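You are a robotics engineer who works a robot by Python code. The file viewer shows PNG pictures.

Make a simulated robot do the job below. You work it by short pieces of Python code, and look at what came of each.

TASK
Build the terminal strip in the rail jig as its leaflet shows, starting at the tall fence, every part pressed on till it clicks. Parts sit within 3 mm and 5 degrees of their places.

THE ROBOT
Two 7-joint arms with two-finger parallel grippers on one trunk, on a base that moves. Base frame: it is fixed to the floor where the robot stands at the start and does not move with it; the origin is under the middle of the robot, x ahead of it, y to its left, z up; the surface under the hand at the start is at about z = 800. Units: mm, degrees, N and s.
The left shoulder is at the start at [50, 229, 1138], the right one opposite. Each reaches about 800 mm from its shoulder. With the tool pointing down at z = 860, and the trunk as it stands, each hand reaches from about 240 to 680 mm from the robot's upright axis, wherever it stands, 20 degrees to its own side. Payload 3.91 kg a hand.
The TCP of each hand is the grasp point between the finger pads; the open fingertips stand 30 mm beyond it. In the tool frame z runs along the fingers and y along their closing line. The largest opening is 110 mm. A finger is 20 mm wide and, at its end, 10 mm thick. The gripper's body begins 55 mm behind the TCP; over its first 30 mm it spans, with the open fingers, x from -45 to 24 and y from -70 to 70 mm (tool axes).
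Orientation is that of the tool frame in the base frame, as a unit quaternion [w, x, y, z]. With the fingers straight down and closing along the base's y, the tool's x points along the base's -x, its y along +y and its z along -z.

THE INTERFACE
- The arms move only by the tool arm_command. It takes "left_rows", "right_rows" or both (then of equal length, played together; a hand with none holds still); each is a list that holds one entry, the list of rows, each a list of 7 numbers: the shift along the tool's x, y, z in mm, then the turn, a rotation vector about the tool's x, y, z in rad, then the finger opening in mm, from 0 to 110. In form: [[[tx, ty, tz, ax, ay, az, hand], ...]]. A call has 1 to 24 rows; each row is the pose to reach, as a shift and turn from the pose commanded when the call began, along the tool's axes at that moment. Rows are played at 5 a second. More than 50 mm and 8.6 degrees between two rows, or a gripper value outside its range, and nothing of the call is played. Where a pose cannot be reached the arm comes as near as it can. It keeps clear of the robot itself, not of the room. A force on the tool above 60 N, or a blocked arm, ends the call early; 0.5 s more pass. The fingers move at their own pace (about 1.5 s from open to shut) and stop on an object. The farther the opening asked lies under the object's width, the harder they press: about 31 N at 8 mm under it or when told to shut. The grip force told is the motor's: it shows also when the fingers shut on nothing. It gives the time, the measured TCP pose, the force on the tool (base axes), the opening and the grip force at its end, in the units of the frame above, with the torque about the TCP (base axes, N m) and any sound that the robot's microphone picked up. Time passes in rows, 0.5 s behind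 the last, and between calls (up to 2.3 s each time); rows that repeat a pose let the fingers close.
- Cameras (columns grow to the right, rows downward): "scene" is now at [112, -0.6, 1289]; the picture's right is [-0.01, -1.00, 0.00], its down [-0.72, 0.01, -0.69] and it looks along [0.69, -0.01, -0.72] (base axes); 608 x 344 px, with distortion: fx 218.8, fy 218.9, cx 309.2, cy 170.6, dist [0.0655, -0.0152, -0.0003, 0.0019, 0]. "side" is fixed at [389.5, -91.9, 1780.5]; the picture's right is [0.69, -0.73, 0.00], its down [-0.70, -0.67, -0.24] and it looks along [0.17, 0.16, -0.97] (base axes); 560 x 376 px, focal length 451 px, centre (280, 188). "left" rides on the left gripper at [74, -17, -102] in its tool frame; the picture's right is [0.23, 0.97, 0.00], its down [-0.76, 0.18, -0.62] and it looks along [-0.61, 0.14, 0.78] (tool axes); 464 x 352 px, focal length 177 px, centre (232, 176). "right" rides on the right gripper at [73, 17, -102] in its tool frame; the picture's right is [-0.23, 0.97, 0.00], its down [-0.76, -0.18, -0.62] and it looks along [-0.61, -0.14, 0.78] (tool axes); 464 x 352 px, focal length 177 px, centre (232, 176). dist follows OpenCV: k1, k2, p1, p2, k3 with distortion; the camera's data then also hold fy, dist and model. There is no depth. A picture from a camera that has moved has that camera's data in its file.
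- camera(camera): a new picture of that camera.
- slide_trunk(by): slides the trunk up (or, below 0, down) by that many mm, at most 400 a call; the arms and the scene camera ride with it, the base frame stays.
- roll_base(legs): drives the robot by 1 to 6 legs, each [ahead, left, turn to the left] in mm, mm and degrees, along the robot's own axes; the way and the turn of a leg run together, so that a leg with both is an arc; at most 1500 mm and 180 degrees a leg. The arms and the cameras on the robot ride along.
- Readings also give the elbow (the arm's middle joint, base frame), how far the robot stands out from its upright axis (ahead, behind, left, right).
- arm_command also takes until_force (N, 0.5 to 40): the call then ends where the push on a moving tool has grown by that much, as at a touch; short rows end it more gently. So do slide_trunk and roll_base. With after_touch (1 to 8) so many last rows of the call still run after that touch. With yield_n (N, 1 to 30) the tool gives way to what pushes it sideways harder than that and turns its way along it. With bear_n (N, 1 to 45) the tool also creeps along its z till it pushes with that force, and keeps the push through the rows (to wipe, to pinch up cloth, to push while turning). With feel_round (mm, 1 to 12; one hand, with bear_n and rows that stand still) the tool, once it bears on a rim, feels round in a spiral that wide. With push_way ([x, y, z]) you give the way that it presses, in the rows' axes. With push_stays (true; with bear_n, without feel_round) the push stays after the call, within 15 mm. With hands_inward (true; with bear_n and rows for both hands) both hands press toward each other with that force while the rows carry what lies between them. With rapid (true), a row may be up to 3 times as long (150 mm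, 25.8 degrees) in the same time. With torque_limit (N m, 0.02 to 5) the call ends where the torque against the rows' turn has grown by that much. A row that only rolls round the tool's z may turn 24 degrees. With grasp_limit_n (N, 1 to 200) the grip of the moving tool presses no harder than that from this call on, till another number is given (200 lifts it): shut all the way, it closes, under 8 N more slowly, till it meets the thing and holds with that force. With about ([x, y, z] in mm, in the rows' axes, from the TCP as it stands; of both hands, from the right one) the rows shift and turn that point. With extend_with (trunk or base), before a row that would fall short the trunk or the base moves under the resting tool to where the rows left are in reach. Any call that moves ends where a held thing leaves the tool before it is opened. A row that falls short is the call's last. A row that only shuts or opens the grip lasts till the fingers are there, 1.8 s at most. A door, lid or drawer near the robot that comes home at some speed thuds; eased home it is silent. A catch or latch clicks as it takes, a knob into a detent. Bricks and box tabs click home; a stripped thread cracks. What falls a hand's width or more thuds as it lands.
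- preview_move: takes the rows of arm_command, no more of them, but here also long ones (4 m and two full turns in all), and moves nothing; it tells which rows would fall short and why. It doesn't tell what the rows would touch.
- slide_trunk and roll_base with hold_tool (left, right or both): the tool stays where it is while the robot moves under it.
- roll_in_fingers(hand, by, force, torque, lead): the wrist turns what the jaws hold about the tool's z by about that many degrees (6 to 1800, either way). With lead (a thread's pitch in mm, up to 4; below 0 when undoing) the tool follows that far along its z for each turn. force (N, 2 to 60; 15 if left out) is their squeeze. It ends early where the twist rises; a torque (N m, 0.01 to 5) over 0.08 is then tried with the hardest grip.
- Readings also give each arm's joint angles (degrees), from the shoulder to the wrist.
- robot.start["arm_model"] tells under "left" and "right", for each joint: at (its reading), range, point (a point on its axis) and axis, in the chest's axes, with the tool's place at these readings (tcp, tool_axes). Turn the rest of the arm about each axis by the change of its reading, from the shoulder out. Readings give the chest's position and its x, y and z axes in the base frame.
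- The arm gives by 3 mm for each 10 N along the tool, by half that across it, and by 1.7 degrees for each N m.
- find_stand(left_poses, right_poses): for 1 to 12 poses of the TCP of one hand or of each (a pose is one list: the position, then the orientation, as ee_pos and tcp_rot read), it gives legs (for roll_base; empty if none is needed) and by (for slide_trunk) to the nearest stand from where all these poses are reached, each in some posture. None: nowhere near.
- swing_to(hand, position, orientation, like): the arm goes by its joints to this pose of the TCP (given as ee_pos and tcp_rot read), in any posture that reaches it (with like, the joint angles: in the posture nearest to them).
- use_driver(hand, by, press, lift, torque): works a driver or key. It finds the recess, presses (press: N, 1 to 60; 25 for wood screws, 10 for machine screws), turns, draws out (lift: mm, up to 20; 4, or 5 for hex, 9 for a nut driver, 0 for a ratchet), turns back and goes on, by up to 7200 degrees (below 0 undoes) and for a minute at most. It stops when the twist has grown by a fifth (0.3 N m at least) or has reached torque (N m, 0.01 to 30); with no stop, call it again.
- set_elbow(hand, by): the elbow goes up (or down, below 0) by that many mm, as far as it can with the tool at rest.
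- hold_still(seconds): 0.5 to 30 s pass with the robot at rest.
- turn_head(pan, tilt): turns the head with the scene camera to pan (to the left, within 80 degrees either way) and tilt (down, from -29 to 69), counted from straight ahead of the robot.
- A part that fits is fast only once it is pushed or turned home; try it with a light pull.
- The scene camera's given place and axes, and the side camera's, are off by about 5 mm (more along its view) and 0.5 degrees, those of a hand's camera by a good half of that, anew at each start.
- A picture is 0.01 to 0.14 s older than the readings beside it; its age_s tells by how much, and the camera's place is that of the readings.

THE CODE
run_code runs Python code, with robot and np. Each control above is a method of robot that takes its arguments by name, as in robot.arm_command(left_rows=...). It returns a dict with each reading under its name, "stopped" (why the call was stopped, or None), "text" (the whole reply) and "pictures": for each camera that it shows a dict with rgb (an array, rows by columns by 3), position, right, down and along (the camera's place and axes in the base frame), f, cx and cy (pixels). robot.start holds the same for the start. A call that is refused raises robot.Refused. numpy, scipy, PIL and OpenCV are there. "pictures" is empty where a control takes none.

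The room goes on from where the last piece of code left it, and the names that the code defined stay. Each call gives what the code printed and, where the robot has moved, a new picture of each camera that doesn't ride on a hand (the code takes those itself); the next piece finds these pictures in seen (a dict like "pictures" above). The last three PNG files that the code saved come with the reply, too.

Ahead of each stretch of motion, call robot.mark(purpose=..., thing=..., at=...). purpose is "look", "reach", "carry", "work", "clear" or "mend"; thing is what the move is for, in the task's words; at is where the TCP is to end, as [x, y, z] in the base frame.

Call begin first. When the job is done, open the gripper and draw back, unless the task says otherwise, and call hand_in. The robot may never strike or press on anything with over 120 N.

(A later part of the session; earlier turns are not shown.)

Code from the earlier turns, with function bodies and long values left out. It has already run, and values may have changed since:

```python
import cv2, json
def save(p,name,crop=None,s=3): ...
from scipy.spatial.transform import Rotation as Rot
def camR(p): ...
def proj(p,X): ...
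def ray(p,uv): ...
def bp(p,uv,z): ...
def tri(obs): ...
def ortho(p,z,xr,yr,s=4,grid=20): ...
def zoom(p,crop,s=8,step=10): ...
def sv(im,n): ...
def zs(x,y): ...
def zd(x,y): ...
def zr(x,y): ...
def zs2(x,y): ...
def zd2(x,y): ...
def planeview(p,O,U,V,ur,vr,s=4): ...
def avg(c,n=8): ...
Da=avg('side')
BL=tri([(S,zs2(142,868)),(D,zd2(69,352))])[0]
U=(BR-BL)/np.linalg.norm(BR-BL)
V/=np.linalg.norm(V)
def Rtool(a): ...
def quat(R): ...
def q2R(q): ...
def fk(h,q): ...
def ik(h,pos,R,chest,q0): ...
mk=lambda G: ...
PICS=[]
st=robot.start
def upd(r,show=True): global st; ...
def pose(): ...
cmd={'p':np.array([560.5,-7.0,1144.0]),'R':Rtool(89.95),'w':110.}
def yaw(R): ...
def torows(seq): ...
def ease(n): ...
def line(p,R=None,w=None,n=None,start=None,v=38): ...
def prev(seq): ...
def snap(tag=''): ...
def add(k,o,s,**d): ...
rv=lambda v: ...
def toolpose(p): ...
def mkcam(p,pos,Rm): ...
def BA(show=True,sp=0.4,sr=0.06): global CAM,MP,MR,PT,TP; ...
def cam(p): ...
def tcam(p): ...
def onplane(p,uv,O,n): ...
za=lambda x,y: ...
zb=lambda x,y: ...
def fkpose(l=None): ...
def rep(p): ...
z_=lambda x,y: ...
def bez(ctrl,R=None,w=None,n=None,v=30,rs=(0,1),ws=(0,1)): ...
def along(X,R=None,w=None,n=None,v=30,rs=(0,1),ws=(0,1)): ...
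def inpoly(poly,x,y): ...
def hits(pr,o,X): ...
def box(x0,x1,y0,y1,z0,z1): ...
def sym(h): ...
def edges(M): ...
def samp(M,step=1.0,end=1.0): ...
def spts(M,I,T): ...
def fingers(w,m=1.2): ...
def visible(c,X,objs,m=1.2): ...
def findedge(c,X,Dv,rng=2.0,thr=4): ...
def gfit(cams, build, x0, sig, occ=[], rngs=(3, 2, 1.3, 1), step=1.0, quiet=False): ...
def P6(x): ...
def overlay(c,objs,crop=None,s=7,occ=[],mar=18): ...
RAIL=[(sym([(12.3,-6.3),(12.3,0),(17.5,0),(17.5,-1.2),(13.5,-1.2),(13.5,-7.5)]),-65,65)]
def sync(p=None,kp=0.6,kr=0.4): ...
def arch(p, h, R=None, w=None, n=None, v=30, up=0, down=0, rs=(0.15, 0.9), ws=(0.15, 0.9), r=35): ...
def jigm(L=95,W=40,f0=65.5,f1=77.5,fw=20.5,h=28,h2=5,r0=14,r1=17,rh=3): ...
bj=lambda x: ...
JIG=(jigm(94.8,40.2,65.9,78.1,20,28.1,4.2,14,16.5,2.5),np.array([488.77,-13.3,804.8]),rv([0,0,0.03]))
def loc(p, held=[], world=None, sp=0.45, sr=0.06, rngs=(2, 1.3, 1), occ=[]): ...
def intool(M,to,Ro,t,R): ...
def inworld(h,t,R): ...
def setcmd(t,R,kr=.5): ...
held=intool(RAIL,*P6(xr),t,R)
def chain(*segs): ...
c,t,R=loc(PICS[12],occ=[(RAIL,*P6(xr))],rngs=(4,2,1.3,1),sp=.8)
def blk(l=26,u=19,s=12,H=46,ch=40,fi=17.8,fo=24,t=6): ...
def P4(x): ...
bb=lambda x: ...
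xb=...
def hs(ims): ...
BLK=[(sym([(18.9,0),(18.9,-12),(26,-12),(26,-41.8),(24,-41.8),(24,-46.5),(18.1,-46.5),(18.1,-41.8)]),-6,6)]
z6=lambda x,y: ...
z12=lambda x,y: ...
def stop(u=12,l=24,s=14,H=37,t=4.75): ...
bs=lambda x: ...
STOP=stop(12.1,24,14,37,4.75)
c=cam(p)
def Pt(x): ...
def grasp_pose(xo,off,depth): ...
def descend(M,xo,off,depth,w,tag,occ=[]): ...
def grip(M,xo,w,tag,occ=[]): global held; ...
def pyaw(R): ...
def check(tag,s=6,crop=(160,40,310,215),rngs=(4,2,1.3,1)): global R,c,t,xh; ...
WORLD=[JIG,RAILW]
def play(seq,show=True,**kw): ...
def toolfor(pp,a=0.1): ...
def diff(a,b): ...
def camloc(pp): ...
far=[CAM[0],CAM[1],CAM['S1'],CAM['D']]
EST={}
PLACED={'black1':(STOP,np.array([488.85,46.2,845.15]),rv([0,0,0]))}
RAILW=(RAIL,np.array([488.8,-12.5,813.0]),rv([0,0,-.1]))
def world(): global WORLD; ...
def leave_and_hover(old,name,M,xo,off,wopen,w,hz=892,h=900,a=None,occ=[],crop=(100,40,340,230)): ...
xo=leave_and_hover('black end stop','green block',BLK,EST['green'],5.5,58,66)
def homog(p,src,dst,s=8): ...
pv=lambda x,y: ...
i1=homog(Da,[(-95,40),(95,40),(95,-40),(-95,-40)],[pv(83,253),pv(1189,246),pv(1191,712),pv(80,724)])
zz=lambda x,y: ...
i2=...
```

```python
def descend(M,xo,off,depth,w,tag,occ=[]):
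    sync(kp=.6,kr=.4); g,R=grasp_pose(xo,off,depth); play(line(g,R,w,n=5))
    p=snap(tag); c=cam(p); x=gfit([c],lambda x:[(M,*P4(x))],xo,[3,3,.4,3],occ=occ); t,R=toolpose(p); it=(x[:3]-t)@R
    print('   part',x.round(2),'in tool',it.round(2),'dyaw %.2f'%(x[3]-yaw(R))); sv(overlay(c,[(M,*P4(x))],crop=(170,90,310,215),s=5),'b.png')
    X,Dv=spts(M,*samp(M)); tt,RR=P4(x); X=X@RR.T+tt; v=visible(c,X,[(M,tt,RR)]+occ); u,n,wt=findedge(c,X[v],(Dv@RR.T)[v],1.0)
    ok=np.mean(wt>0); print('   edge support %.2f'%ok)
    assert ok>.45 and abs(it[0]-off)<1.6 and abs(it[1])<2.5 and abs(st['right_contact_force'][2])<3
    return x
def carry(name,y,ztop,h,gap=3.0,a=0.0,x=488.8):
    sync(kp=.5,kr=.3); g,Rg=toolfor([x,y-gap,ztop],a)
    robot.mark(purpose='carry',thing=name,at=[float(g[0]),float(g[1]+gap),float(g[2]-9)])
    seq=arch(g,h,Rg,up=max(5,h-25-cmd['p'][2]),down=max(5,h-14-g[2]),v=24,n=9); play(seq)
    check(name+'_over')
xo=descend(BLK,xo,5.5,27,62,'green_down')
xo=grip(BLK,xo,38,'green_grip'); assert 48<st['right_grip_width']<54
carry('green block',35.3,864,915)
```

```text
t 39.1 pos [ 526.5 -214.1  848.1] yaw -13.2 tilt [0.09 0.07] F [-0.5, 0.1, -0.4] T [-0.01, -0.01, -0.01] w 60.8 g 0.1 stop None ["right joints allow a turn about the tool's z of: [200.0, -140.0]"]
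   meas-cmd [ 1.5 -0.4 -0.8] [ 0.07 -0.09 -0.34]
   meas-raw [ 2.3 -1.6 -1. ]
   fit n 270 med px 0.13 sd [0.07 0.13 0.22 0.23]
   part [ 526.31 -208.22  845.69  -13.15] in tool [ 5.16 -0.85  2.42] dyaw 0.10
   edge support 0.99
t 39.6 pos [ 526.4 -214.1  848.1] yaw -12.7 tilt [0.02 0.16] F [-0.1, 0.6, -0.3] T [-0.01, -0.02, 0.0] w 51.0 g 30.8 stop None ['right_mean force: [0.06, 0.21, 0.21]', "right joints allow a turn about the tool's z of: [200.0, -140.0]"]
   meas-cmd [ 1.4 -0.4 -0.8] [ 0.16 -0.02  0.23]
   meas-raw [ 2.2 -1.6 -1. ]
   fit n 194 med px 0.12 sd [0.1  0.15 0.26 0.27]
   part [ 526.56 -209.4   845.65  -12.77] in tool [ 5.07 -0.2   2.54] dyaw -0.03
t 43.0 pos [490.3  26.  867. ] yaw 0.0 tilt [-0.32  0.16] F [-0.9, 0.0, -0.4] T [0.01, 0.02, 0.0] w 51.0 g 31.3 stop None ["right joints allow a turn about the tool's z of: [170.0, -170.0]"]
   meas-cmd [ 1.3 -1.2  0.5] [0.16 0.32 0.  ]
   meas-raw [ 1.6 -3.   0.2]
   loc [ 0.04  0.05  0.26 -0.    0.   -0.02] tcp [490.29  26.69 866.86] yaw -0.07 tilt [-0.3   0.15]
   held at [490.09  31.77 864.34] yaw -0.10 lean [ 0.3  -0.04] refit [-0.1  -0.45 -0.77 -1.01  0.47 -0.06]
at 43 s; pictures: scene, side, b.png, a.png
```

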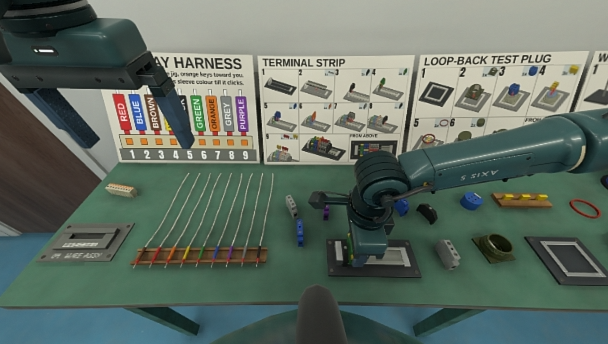

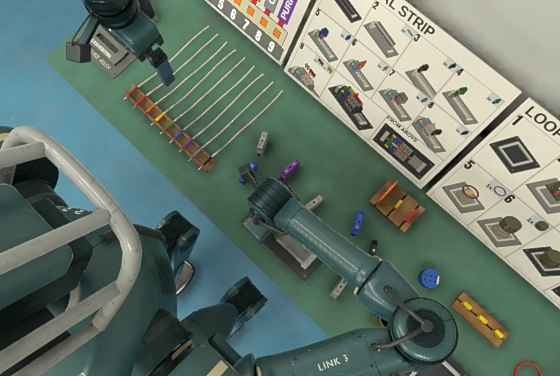

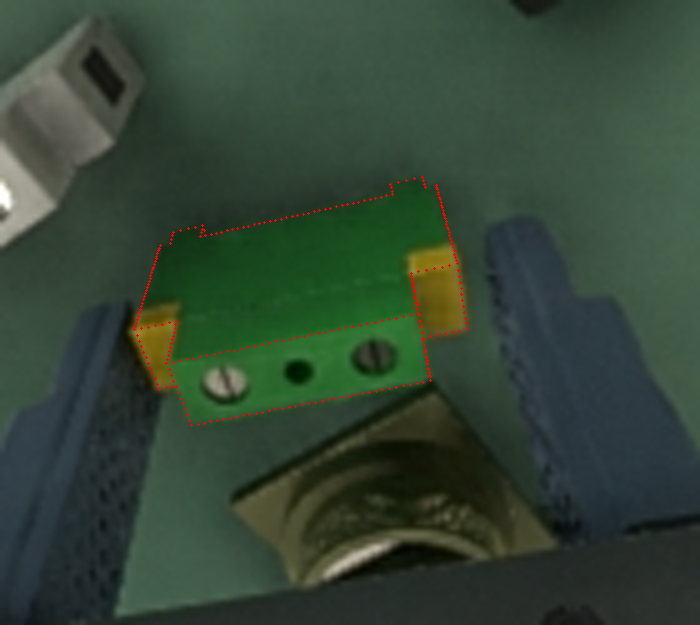

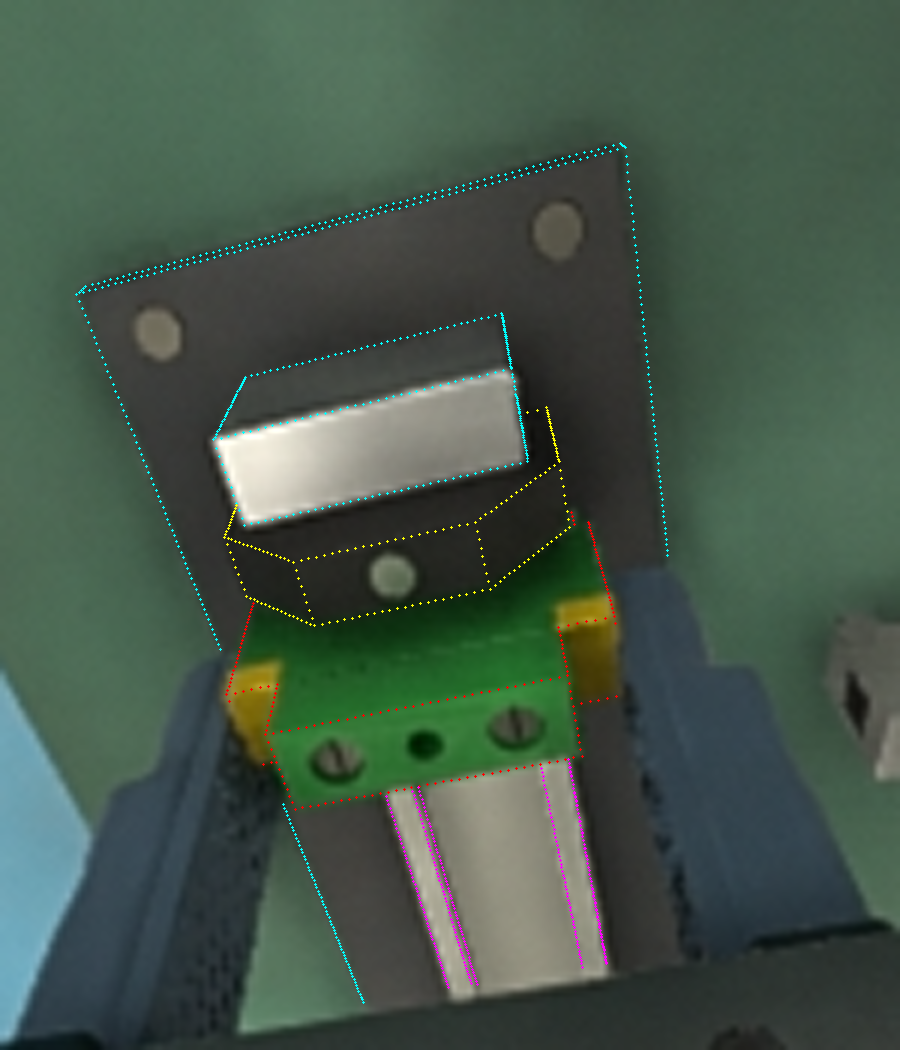

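```python
def align(y,ztop,x=488.8,kx=.8,ky=1.0,a=0.0,tag='align',n=3):
    M,to,Ro=inworld(held,t,R); d=np.array([kx*(x-to[0]),ky*(y-to[1]),ztop-to[2]])
    dr=Rot.from_matrix(Rtool(a)@R.T).as_rotvec()*.5
    play(line(cmd['p']+d,Rot.from_rotvec(dr).as_matrix()@cmd['R'],n=n)); check(tag)
align(35.3,861.5)
```

```text
t 44.0 pos [488.6  30.1 864.1] yaw -0.0 tilt [0.16 0.16] F [-0.5, 0.1, 0.3] T [-0.02, -0.02, 0.01] w 51.0 g 30.7 stop None ["right joints allow a turn about the tool's z of: [170.0, -170.0]"]
   meas-cmd [ 0.6 -0.7  0.4] [ 0.24 -0.01 -0.03]
   meas-raw [ 0.9 -2.4  0.2]
   loc [ 0.15 -0.19  0.18 -0.    0.   -0.  ] tcp [489.12  30.81 864.59] yaw -0.07 tilt [0.19 0.09]
   held at [488.94  35.88 862.06] yaw -0.10 lean [-0.19  0.02] refit [-0.07 -0.36 -0.63 -1.02  0.34  0.1 ]
at 44 s; pictures: scene, side, a.png
```

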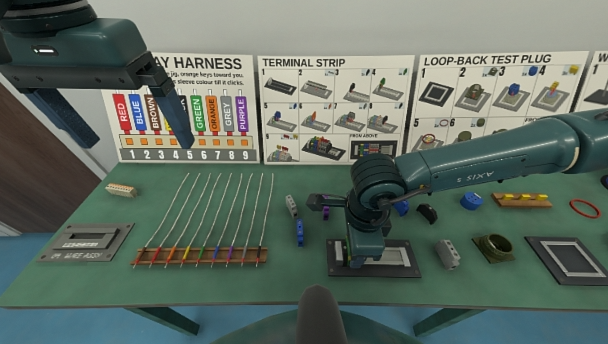

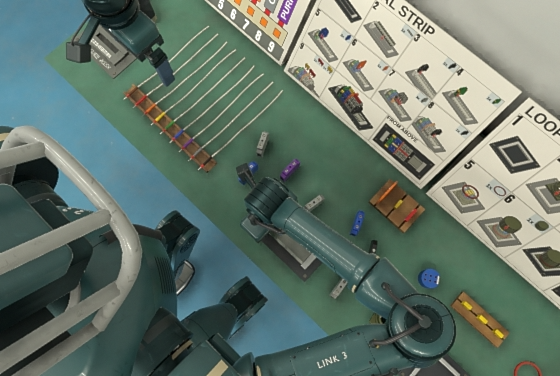

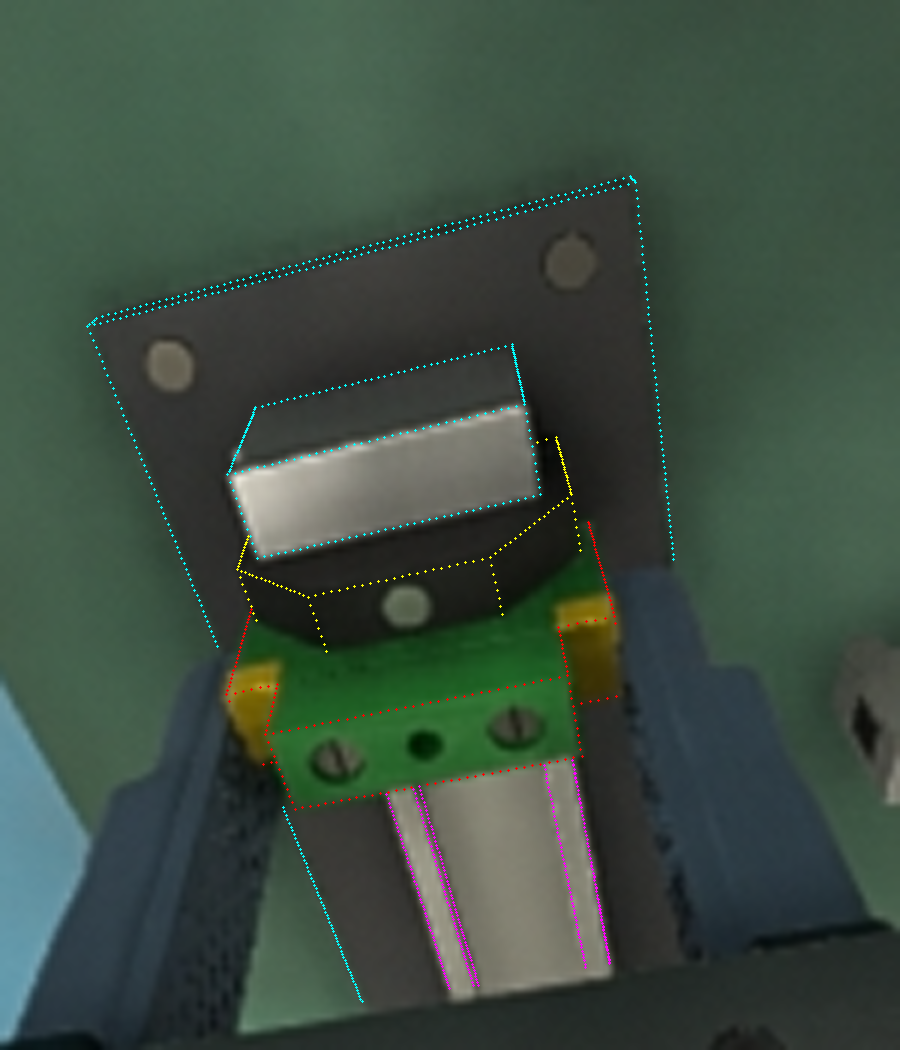

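```python
def press(name,zseat,over=3.5,dx=0,dy=0,n=5):
    M,to,Ro=inworld(held,t,R); d=np.array([dx,dy,zseat-over-to[2]])
    robot.mark(purpose='work',thing=name,at=[*map(float,t+d+[0,0,over])])
    play(line(cmd['p']+d,n=n)); check(name+'_on')
press('green block',855,dx=-.1,dy=-.2)
```

```text
t 45.2 pos [490.1  30.9 856.4] yaw -0.0 tilt [0.16 0.16] F [-0.2, -1.4, 8.0] T [-0.08, 0.09, 0.0] w 51.0 g 31.2 stop None ["right joints allow a turn about the tool's z of: [170.0, -170.0]", 'heard: snap']
   meas-cmd [2.2 0.3 3.3] [ 0.24 -0.01 -0.03]
   meas-raw [ 2.5 -1.4  3. ]
   loc [-0.71  0.18  0.14 -0.    0.   -0.  ] tcp [489.08  30.75 856.62] yaw -0.08 tilt [0.16 0.07]
   held at [488.9   35.83 854.08] yaw -0.11 lean [-0.16  0.04] refit [-0.03 -0.01 -0.17  0.19 -0.1   0.01]
at 45 s; pictures: scene, side, a.png
```

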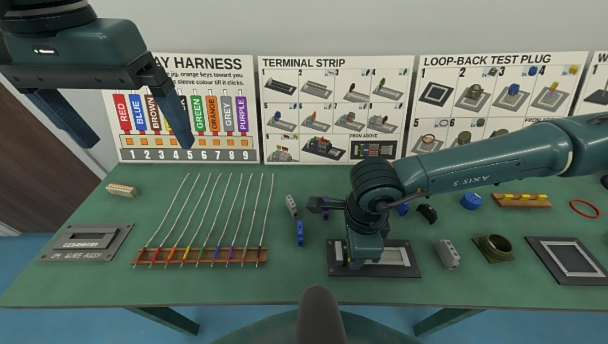

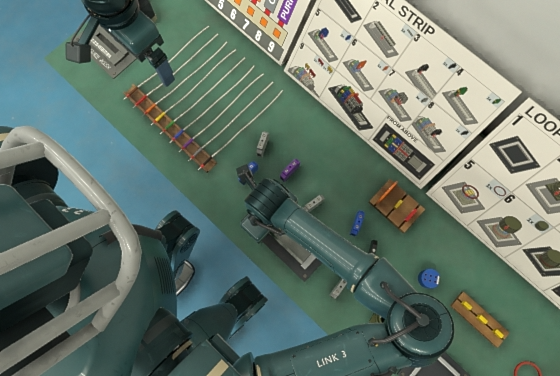

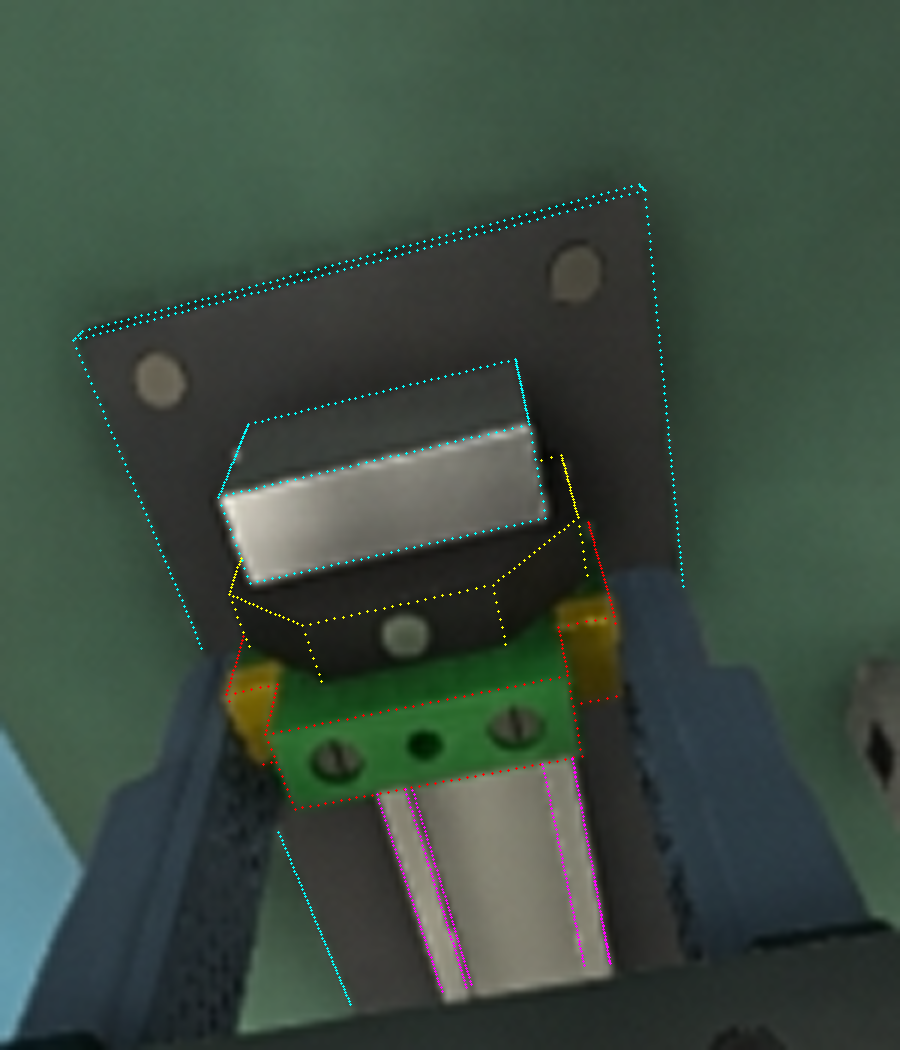

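```python
def asmfit(pp,heldobj=True,free=(1,1,2,.05,.05,.5),z0=0):
    objs=[RAILW]+list(PLACED.values()); C0=np.mean([o[1] for o in objs[1:]],0)
    b=lambda x:[(M,C0+x[:3]+rv(x[3:])@(tt-C0),rv(x[3:])@RR) for M,tt,RR in objs]
    x=gfit([camloc(pp)],b,[0,0,z0,0,0,0],free,occ=[JIG]+([inworld(held,*pp['loc'])] if heldobj else []),rngs=(2,1.3,1),quiet=True); return x,b(x)
def pull(name,up=4.7,dx=0,dy=0):
    z0=t[2]; play(line(cmd['p']+[dx,dy,up],n=2)); check(name+'_pull'); 
    a=asmfit(PICS[-2])[0]; b=asmfit(PICS[-1])[0]; print('   hand rose %.2f'%(t[2]-z0),'assembly',a.round(2),b.round(2))
    sv(zoom(diff(PICS[-2],PICS[-1]),(160,40,310,215),5,1000),'a.png')
pull('green')
```

```text
t 45.9 pos [490.1  30.9 856.9] yaw -0.0 tilt [0.08 0.24] F [-0.8, -0.5, -1.1] T [0.01, 0.01, 0.02] w 51.0 g 30.9 stop None ["right joints allow a turn about the tool's z of: [170.0, -170.0]"]
   meas-cmd [ 2.2  0.3 -0.9] [ 0.32  0.07 -0.03]
   meas-raw [ 2.5 -1.4 -1.2]
   loc [-0.35 -0.17  0.1  -0.    0.   -0.  ] tcp [489.09  30.73 857.18] yaw -0.04 tilt [0.11 0.16]
   held at [488.9   35.81 854.65] yaw -0.06 lean [-0.12 -0.04] refit [-0.02 -0.15 -0.39 -0.13  0.62 -0.41]
   hand rose 0.56 assembly [-0.    0.77  0.01 -0.    0.    0.01] [ 0.03  0.7   0.56 -0.    0.    0.02]
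at 46 s; pictures: scene, side, a.png
```

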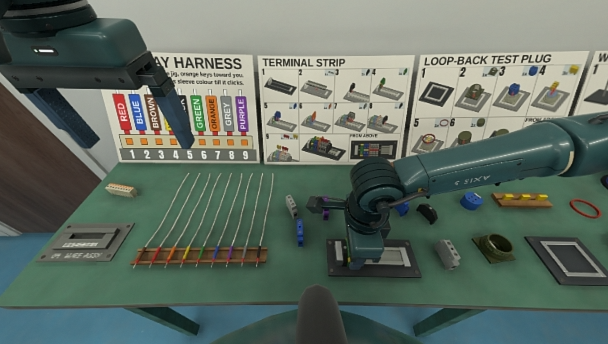

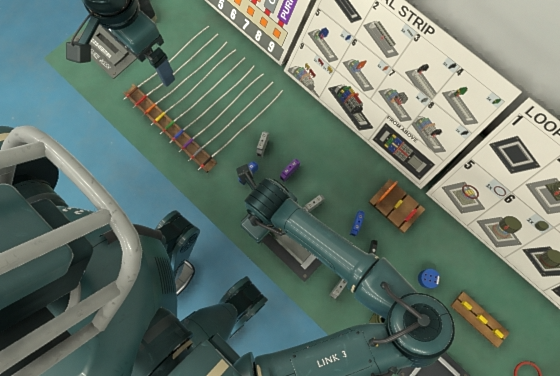

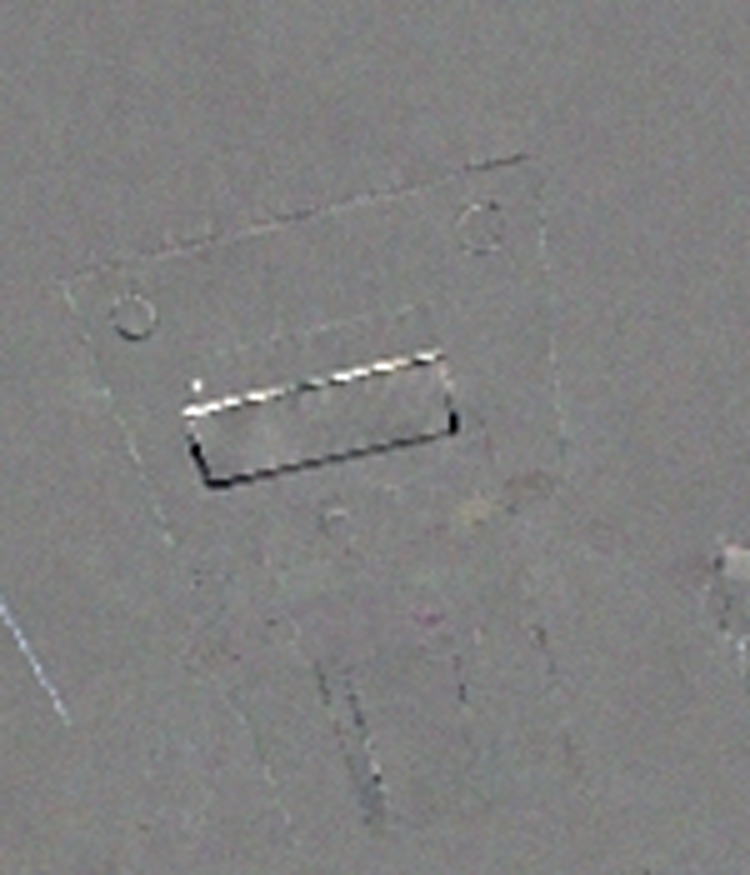

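```python
def commit(name,k=-2):
    global RAILW
    pp=PICS[k]; x,objs=asmfit(pp,free=(1,1,.01,.01,.01,.3)); RAILW=objs[0]
    for n,o in zip(list(PLACED),objs[1:]): PLACED[n]=o
    M,to,Ro=inworld(held,*pp['loc']); PLACED[name]=(M,to,rv([0,0,pyaw(Ro)])); world()
    print({n:o[1].round(2) for n,o in PLACED.items()})
def leave_and_hover(old,name,M,xo,off,wopen,w,hz=892,h=905,dn=2.0,occ=[],crop=(100,40,340,230),depth=27):
    robot.mark(purpose='clear',thing=old,at=[*map(float,cmd['p'][:2]),h])
    q=cmd['p']-[0,0,dn]; play(([(q,cmd['R'],cmd['w'])] if dn else [])+[(q,cmd['R'],wopen)])
    g,Rg=grasp_pose(xo,off,depth)
    robot.mark(purpose='reach',thing=name,at=[*map(float,g)])
    seq=arch([g[0],g[1],hz],h,Rg,w,up=h-16-cmd['p'][2],v=25,n=9); play(seq)
    p=snap(name+'_hover'); c=cam(p)
    x=gfit([c],lambda x:[(M,*P4(x))],xo,[3,3,.4,3],occ=occ); print('   part',x.round(2))
    sv(overlay(c,[(M,*P4(x))]+WORLD,crop=crop,s=5),'a.png'); return x
RAILW=(RAIL,RAILW[1]-[0,.75,0],RAILW[2])
commit('green'); sync(kp=.5)
xo=leave_and_hover('green block','blue block',BLK,EST['blue1'],5.5,61,66)
```

```text
{'black1': array([488.84,  46.97, 845.15]), 'green': array([488.9 ,  35.83, 854.08])}
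t 46.6 pos [489.   31.2 854.5] yaw 0.0 tilt [ 0.16 -0.16] F [0.1, 0.4, -0.3] T [0.01, 0.05, -0.02] w 61.0 g 0.1 stop None ["right joints allow a turn about the tool's z of: [170.0, -170.0]"]
   meas-cmd [ 0.4  0.5 -1. ] [-0.18 -0.03 -0.01]
   meas-raw [ 1.4 -1.1 -1.6]
t 49.0 pos [537.  136.  891.4] yaw 3.9 tilt [-0.23 -0.25] F [-0.6, 0.3, 0.1] T [0.02, 0.0, 0.0] w 63.6 g 0.1 stop None ["right joints allow a turn about the tool's z of: [170.0, -160.0]"]
   meas-cmd [ 0.8 -0.3 -0.6] [-0.25  0.23 -0.16]
   meas-raw [ 1.4 -1.8 -0.9]
   fit n 271 med px 0.12 sd [0.06 0.13 0.28 0.24]
   part [535.42 140.36 845.25   4.11]
at 49 s; pictures: scene, side, a.png
```

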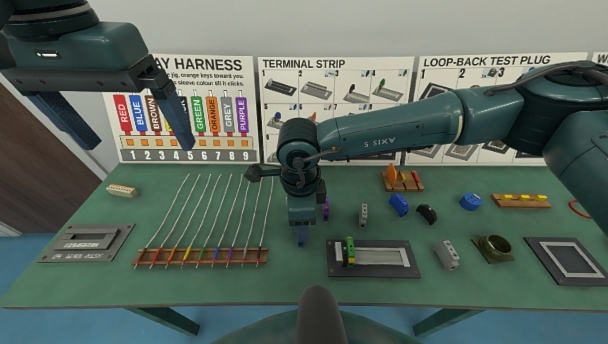

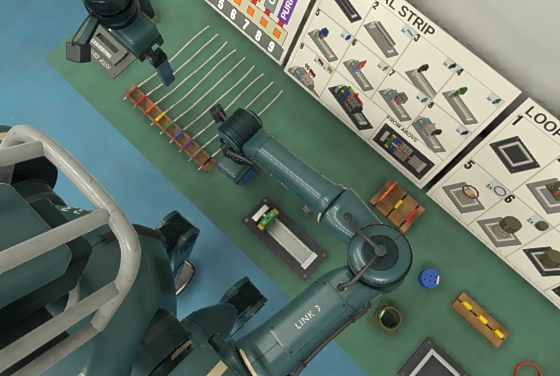

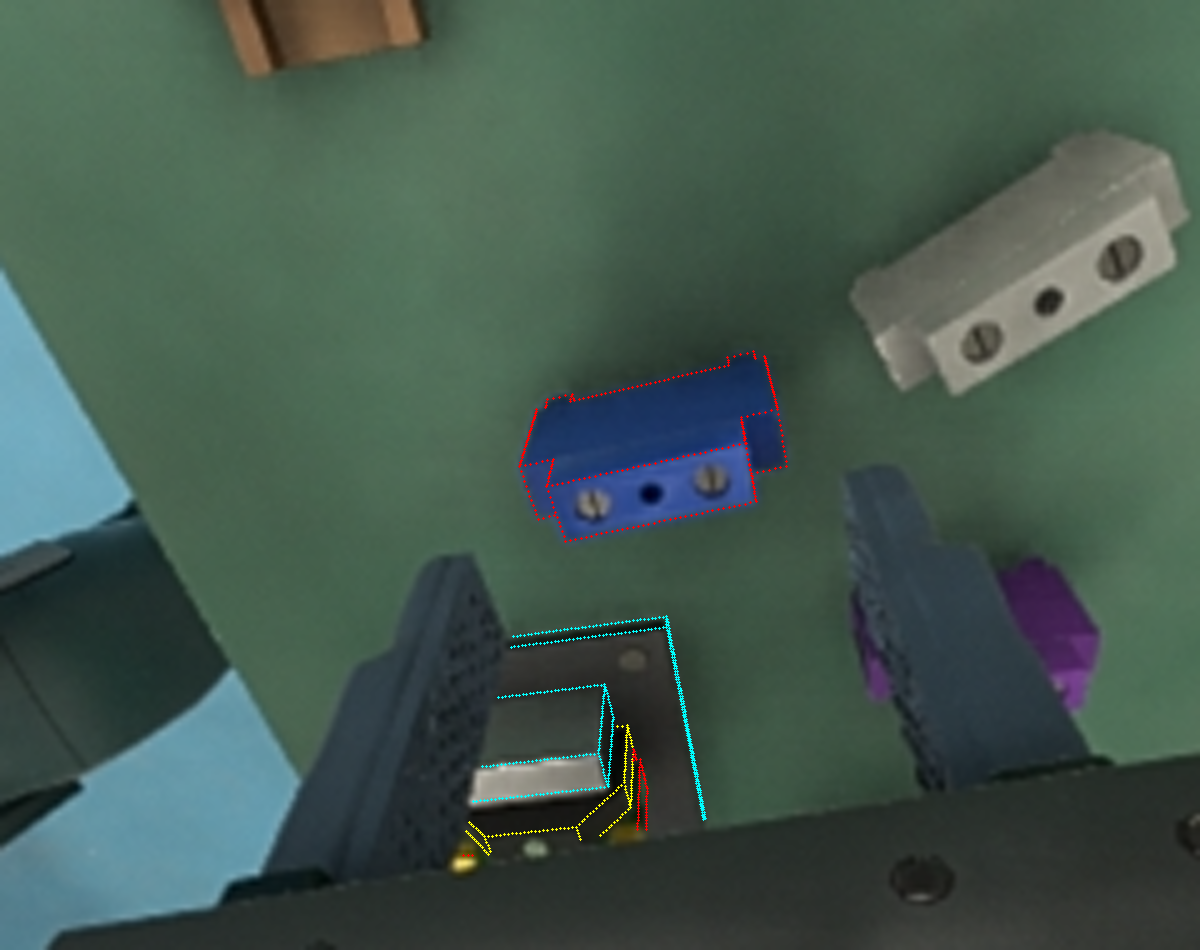

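```python
xo=descend(BLK,xo,5.5,27,60,'blue1_down')
xo=grip(BLK,xo,38,'blue1_grip'); assert 48<st['right_grip_width']<54
carry('blue block',23.7,863,935)
```

```text
t 50.3 pos [536.7 135.7 849.1] yaw 4.0 tilt [-0.23 -0.25] F [0.0, 0.0, 0.0] T [0.0, -0.01, 0.01] w 60.9 g 0.0 stop None ["right joints allow a turn about the tool's z of: [190.0, -170.0]"]
   meas-cmd [0.9 0.8 0.9] [-0.25  0.23 -0.14]
   meas-raw [ 2.  -0.7  0.1]
   fit n 250 med px 0.12 sd [0.05 0.12 0.2  0.22]
   part [535.51 141.74 845.01   4.13] in tool [ 5.69 -0.12  3.3 ] dyaw 0.15
   edge support 0.98
t 51.1 pos [536.7 135.6 849.1] yaw 4.0 tilt [-0.23 -0.25] F [0.0, 0.2, -1.0] T [0.0, 0.0, 0.04] w 50.7 g 30.9 stop None ['right_mean force: [-0.16, 0.08, 0.2]', "right joints allow a turn about the tool's z of: [190.0, -170.0]"]
   meas-cmd [0.9 0.7 0.9] [-0.25  0.23 -0.14]
   meas-raw [ 2.  -0.8  0.1]
   fit n 228 med px 0.13 sd [0.06 0.13 0.22 0.22]
   part [535.57 141.88 845.23   4.17] in tool [ 5.92 -0.01  3.08] dyaw 0.19
t 53.9 pos [490.5  13.3 867.4] yaw 0.0 tilt [0.   0.16] F [0.2, 0.5, 0.1] T [-0.02, 0.01, -0.04] w 50.7 g 30.7 stop None ["right joints allow a turn about the tool's z of: [170.0, -170.0]"]
   meas-cmd [ 1.7 -1.5  1.3] [ 0.16  0.   -0.  ]
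   meas-raw [ 3.1 -2.6  0.7]
   loc [-0.51  0.8  -0.16 -0.   -0.    0.  ] tcp [489.36  13.79 866.92] yaw 0.01 tilt [0.02 0.09]
   held at [489.35  19.72 863.85] yaw 0.20 lean [-0.21 -0.25] refit [-0.43 -0.23 -0.53 -0.23 -0.04  0.2 ]
at 54 s; pictures: scene, side, b.png, a.png
```

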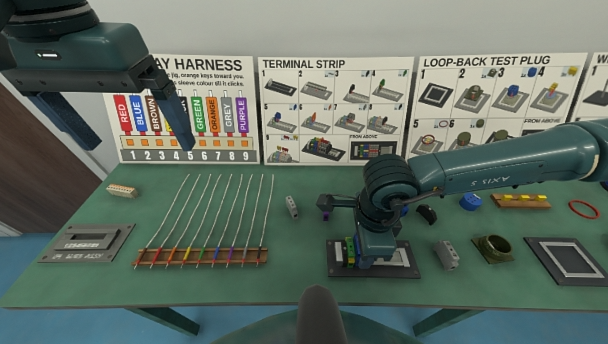

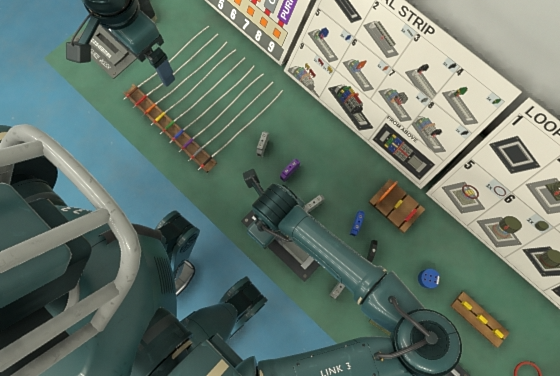

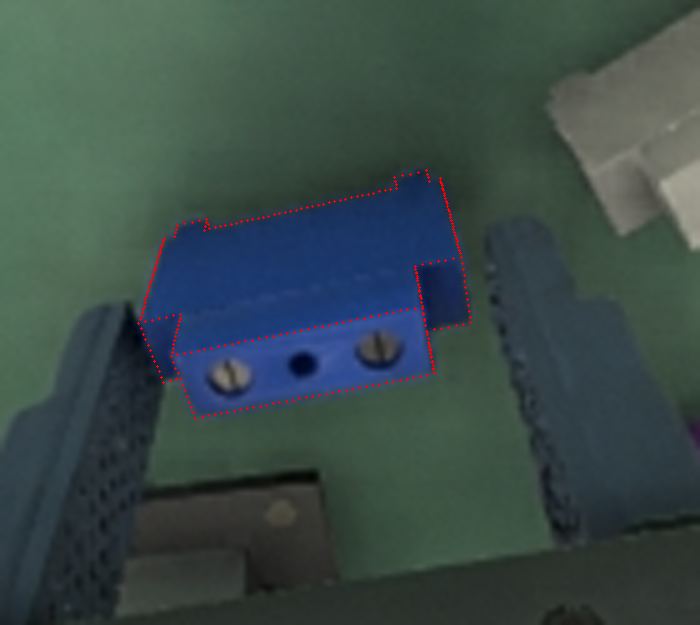

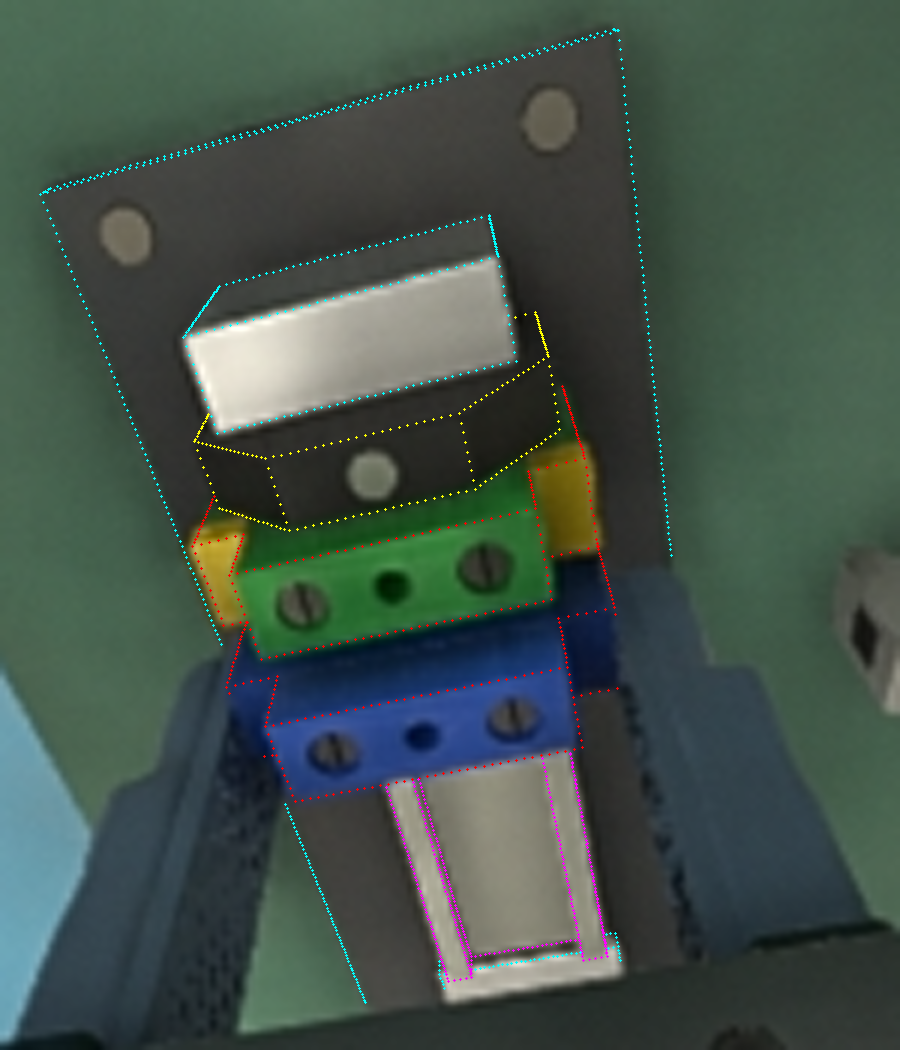

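```python
def rehold():
    global held
    M,to,Ro=inworld(held,t,R); x=gfit([c],lambda x:[(M,to+x[:3],rv(x[3:])@Ro)],np.zeros(6),[1,1,.01,.01,.01,1],occ=WORLD,rngs=(1.5,1),quiet=True)
    held=intool(M,to+x[:3],rv(x[3:])@Ro,t,R); print('   rehold',x.round(2))
def railfit():
    global RAILW
    x=gfit([c],lambda x:[(RAIL,*P4(x))],[*RAILW[1],pyaw(RAILW[2])],[1,1,.05,.5],occ=[JIG,inworld(held,t,R)]+list(PLACED.values()),rngs=(1.5,1)); print('   rail',x.round(2)); return x
rehold(); x=railfit(); RAILW=(RAIL,*P4(x)); world()
def ready(y,x=488.85,tx=.5,ty=.8):
    to=inworld(held,t,R)[1]; F=st['right_contact_force']; assert abs(to[0]-x)<tx and abs(to[1]-y)<ty and abs(F[2])<3 and abs(F[1])<5,(to,F)
align(23.6,860.5,x=488.85); ready(23.7)
press('blue block',854.2,over=4)
```

```text
rehold [-0.32  0.09 -0.   -0.   -0.    0.17]
   fit n 352 med px 0.16 sd [0.1  0.19 0.05 0.15]
   rail [488.92 -12.4  813.01  -0.33]
t 54.8 pos [488.7  18.3 863.4] yaw 0.0 tilt [0. 0.] F [0.6, -1.4, 0.1] T [-0.06, -0.01, 0.0] w 50.7 g 30.9 stop None ["right joints allow a turn about the tool's z of: [170.0, -170.0]"]
   meas-cmd [ 0.  -0.3  0.7] [ 0.05 -0.01  0.  ]
   meas-raw [ 1.5 -1.4  0. ]
   loc [-0.25 -0.26  0.51 -0.    0.   -0.02] tcp [488.84  18.09 863.11] yaw 0.03 tilt [0.01 0.  ]
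   held at [488.51  24.11 860.02] yaw 0.39 lean [-0.2  -0.16] refit [ 0.01  0.03  0.04  0.8   1.4  -1.22]
t 55.9 pos [490.1  19.  857. ] yaw 0.0 tilt [0. 0.] F [-0.4, -2.1, 10.9] T [-0.08, 0.1, -0.02] w 50.7 g 31.0 stop None ["right joints allow a turn about the tool's z of: [170.0, -170.0]", 'heard: snap']
   meas-cmd [1.4 0.4 4.1] [ 0.05 -0.01  0.  ]
   meas-raw [ 2.8 -0.7  3.4]
   loc [-0.34 -0.5   0.6   0.    0.   -0.02] tcp [489.05  18.08 857.71] yaw -0.06 tilt [ 0.02 -0.02]
   held at [488.73  24.1  854.62] yaw 0.30 lean [-0.21 -0.14] refit [-0.02  0.23  0.09 -0.67  0.26 -0.44]
at 56 s; pictures: scene, side, a.png
```

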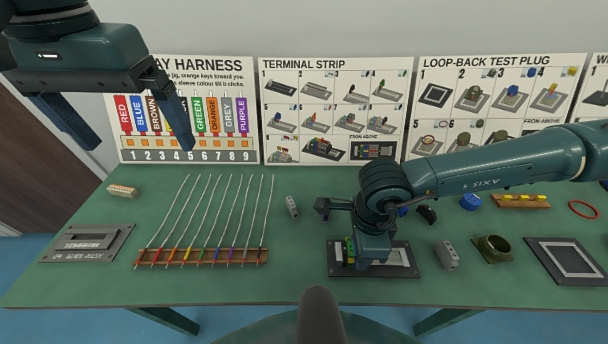

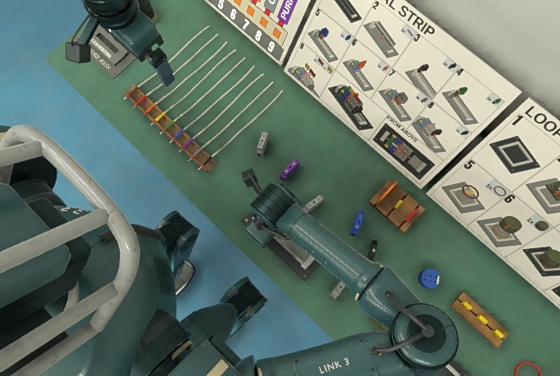

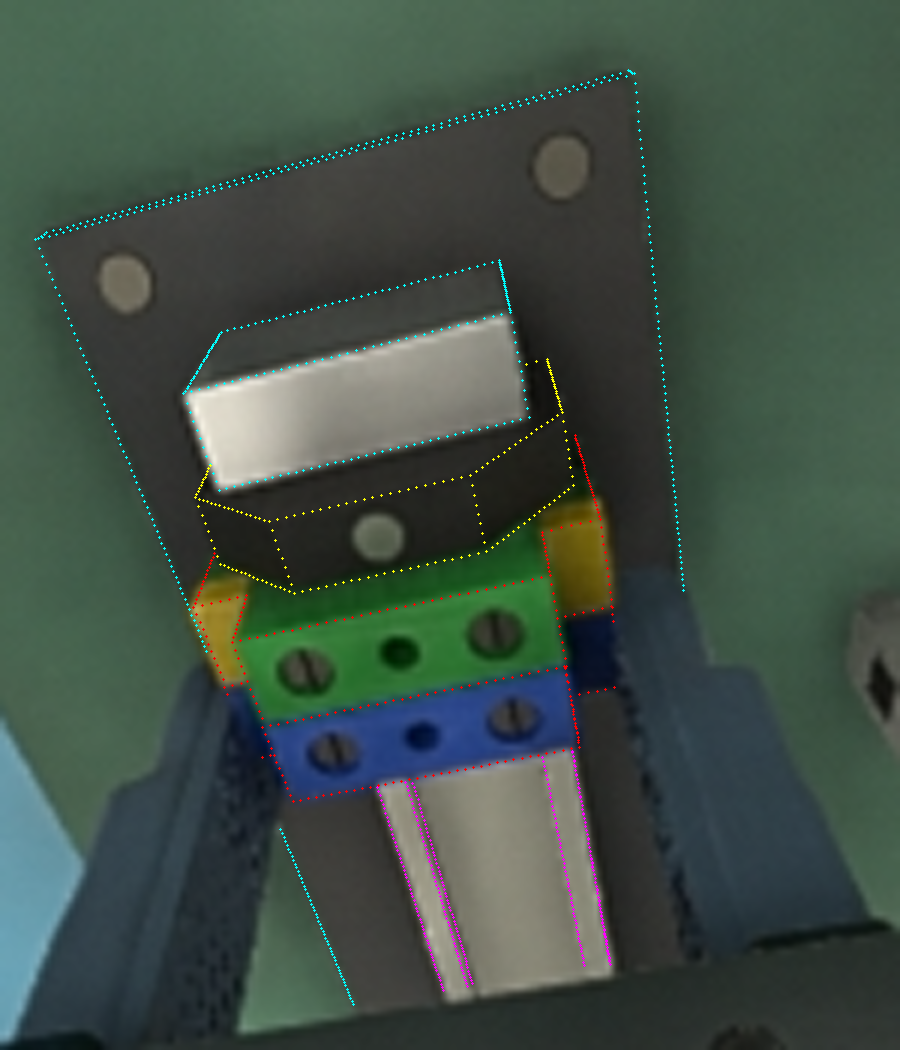

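```python
def check(tag,s=6,crop=(160,40,310,215),rngs=(4,2,1.3,1),jigonly=False):
    global c,t,R,xh
    p=snap(tag); c,t,R=loc(p,[held],sp=.7,rngs=rngs,world=[JIG] if jigonly else None,occ=WORLD[1:] if jigonly else []); M,to,Ro=inworld(held,t,R)
    xh=gfit([c],lambda x:[(M,to+x[:3],rv(x[3:])@Ro)],np.zeros(6),[1,1,1,1,1,1],occ=WORLD,rngs=(2,1.3,1),quiet=True)
    print('   held at',to.round(2),'yaw %.2f'%pyaw(Ro),'lean',np.degrees(Ro[:2,2]).round(2),'refit',xh.round(2))
    sv(overlay(c,[(M,to,Ro)]+WORLD,crop=crop,s=s),'a.png')
def pull(name,up=None):
    up=up or st['right_contact_force'][2]/2.3+1.8
    z0=loc(PICS[-1],[held],sp=.7,rngs=(4,2,1.3,1),world=[JIG],occ=WORLD[1:])[1][2]
    play(line(cmd['p']+[0,0,up],n=2)); check(name+'_pull',jigonly=True)
    a=asmfit(PICS[-2])[0]; b=asmfit(PICS[-1])[0]; print('   hand rose %.2f'%(t[2]-z0),'assembly',a.round(2),b.round(2))
    sv(zoom(diff(PICS[-2],PICS[-1]),(150,0,310,215),5,1000),'b.png'); return t[2]-z0,b[2]-a[2]
h_,a_=pull('blue1')
assert .4<h_<2.3 and a_>.5*h_
commit('blue1'); sync(kp=.5)
xo=leave_and_hover('blue block','blue block',BLK,EST['blue2'],5.5,61,66,dn=h_+.7)
```

```text
loc [-0.25 -0.43  0.5  -0.    0.   -0.  ] tcp [489.14  18.16 857.61] yaw -0.05 tilt [ 0.02 -0.02]
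t 56.7 pos [489.1  17.8 859.6] yaw -0.0 tilt [-0.08 -0.08] F [-1.1, -1.7, -2.0] T [-0.11, 0.01, 0.04] w 50.7 g 30.7 stop None ["right joints allow a turn about the tool's z of: [170.0, -170.0]"]
   meas-cmd [ 0.4 -0.8  0.2] [-0.03  0.07  0.  ]
   meas-raw [ 1.9 -1.9 -0.5]
   loc [ 0.41 -0.01  0.24 -0.   -0.   -0.  ] tcp [489.12  18.17 859.75] yaw -0.02 tilt [-0.02 -0.09]
   held at [488.8   24.18 856.65] yaw 0.33 lean [-0.17 -0.07] refit [ 0.07  0.31  0.26 -0.57  0.26 -0.36]
   hand rose 2.13 assembly [ 0.04  0.35  0.15 -0.02  0.02  0.2 ] [-0.    0.36  2.33 -0.02  0.02  0.23]
{'black1': array([488.85,  47.26, 845.15]), 'green': array([488.95,  36.12, 854.09]), 'blue1': array([488.82,  24.18, 854.53])}
t 57.3 pos [488.3  17.5 856.6] yaw -0.0 tilt [-0.08 -0.08] F [-0.8, 0.4, 0.4] T [-0.02, 0.02, 0.02] w 61.1 g 0.1 stop None ["right joints allow a turn about the tool's z of: [170.0, -170.0]"]
   meas-cmd [-0.4 -0.9 -0. ] [-0.02  0.06  0.01]
   meas-raw [ 1.  -2.2 -0.7]
t 59.8 pos [ 618.8 -113.4  892. ] yaw 22.2 tilt [-0.03  0.16] F [-0.5, -0.6, -0.1] T [0.02, -0.01, 0.01] w 66.9 g 0.0 stop None ["right joints allow a turn about the tool's z of: [230.0, -110.0]"]
   meas-cmd [ 0.2 -2.1  0. ] [ 0.16  0.03 -0.02]
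   meas-raw [ 1.9 -3.2 -1. ]
   fit n 251 med px 0.13 sd [0.06 0.12 0.28 0.23]
   part [ 617.02 -106.81  845.57   23.23]
at 60 s; pictures: scene, side, b.png, a.png
```

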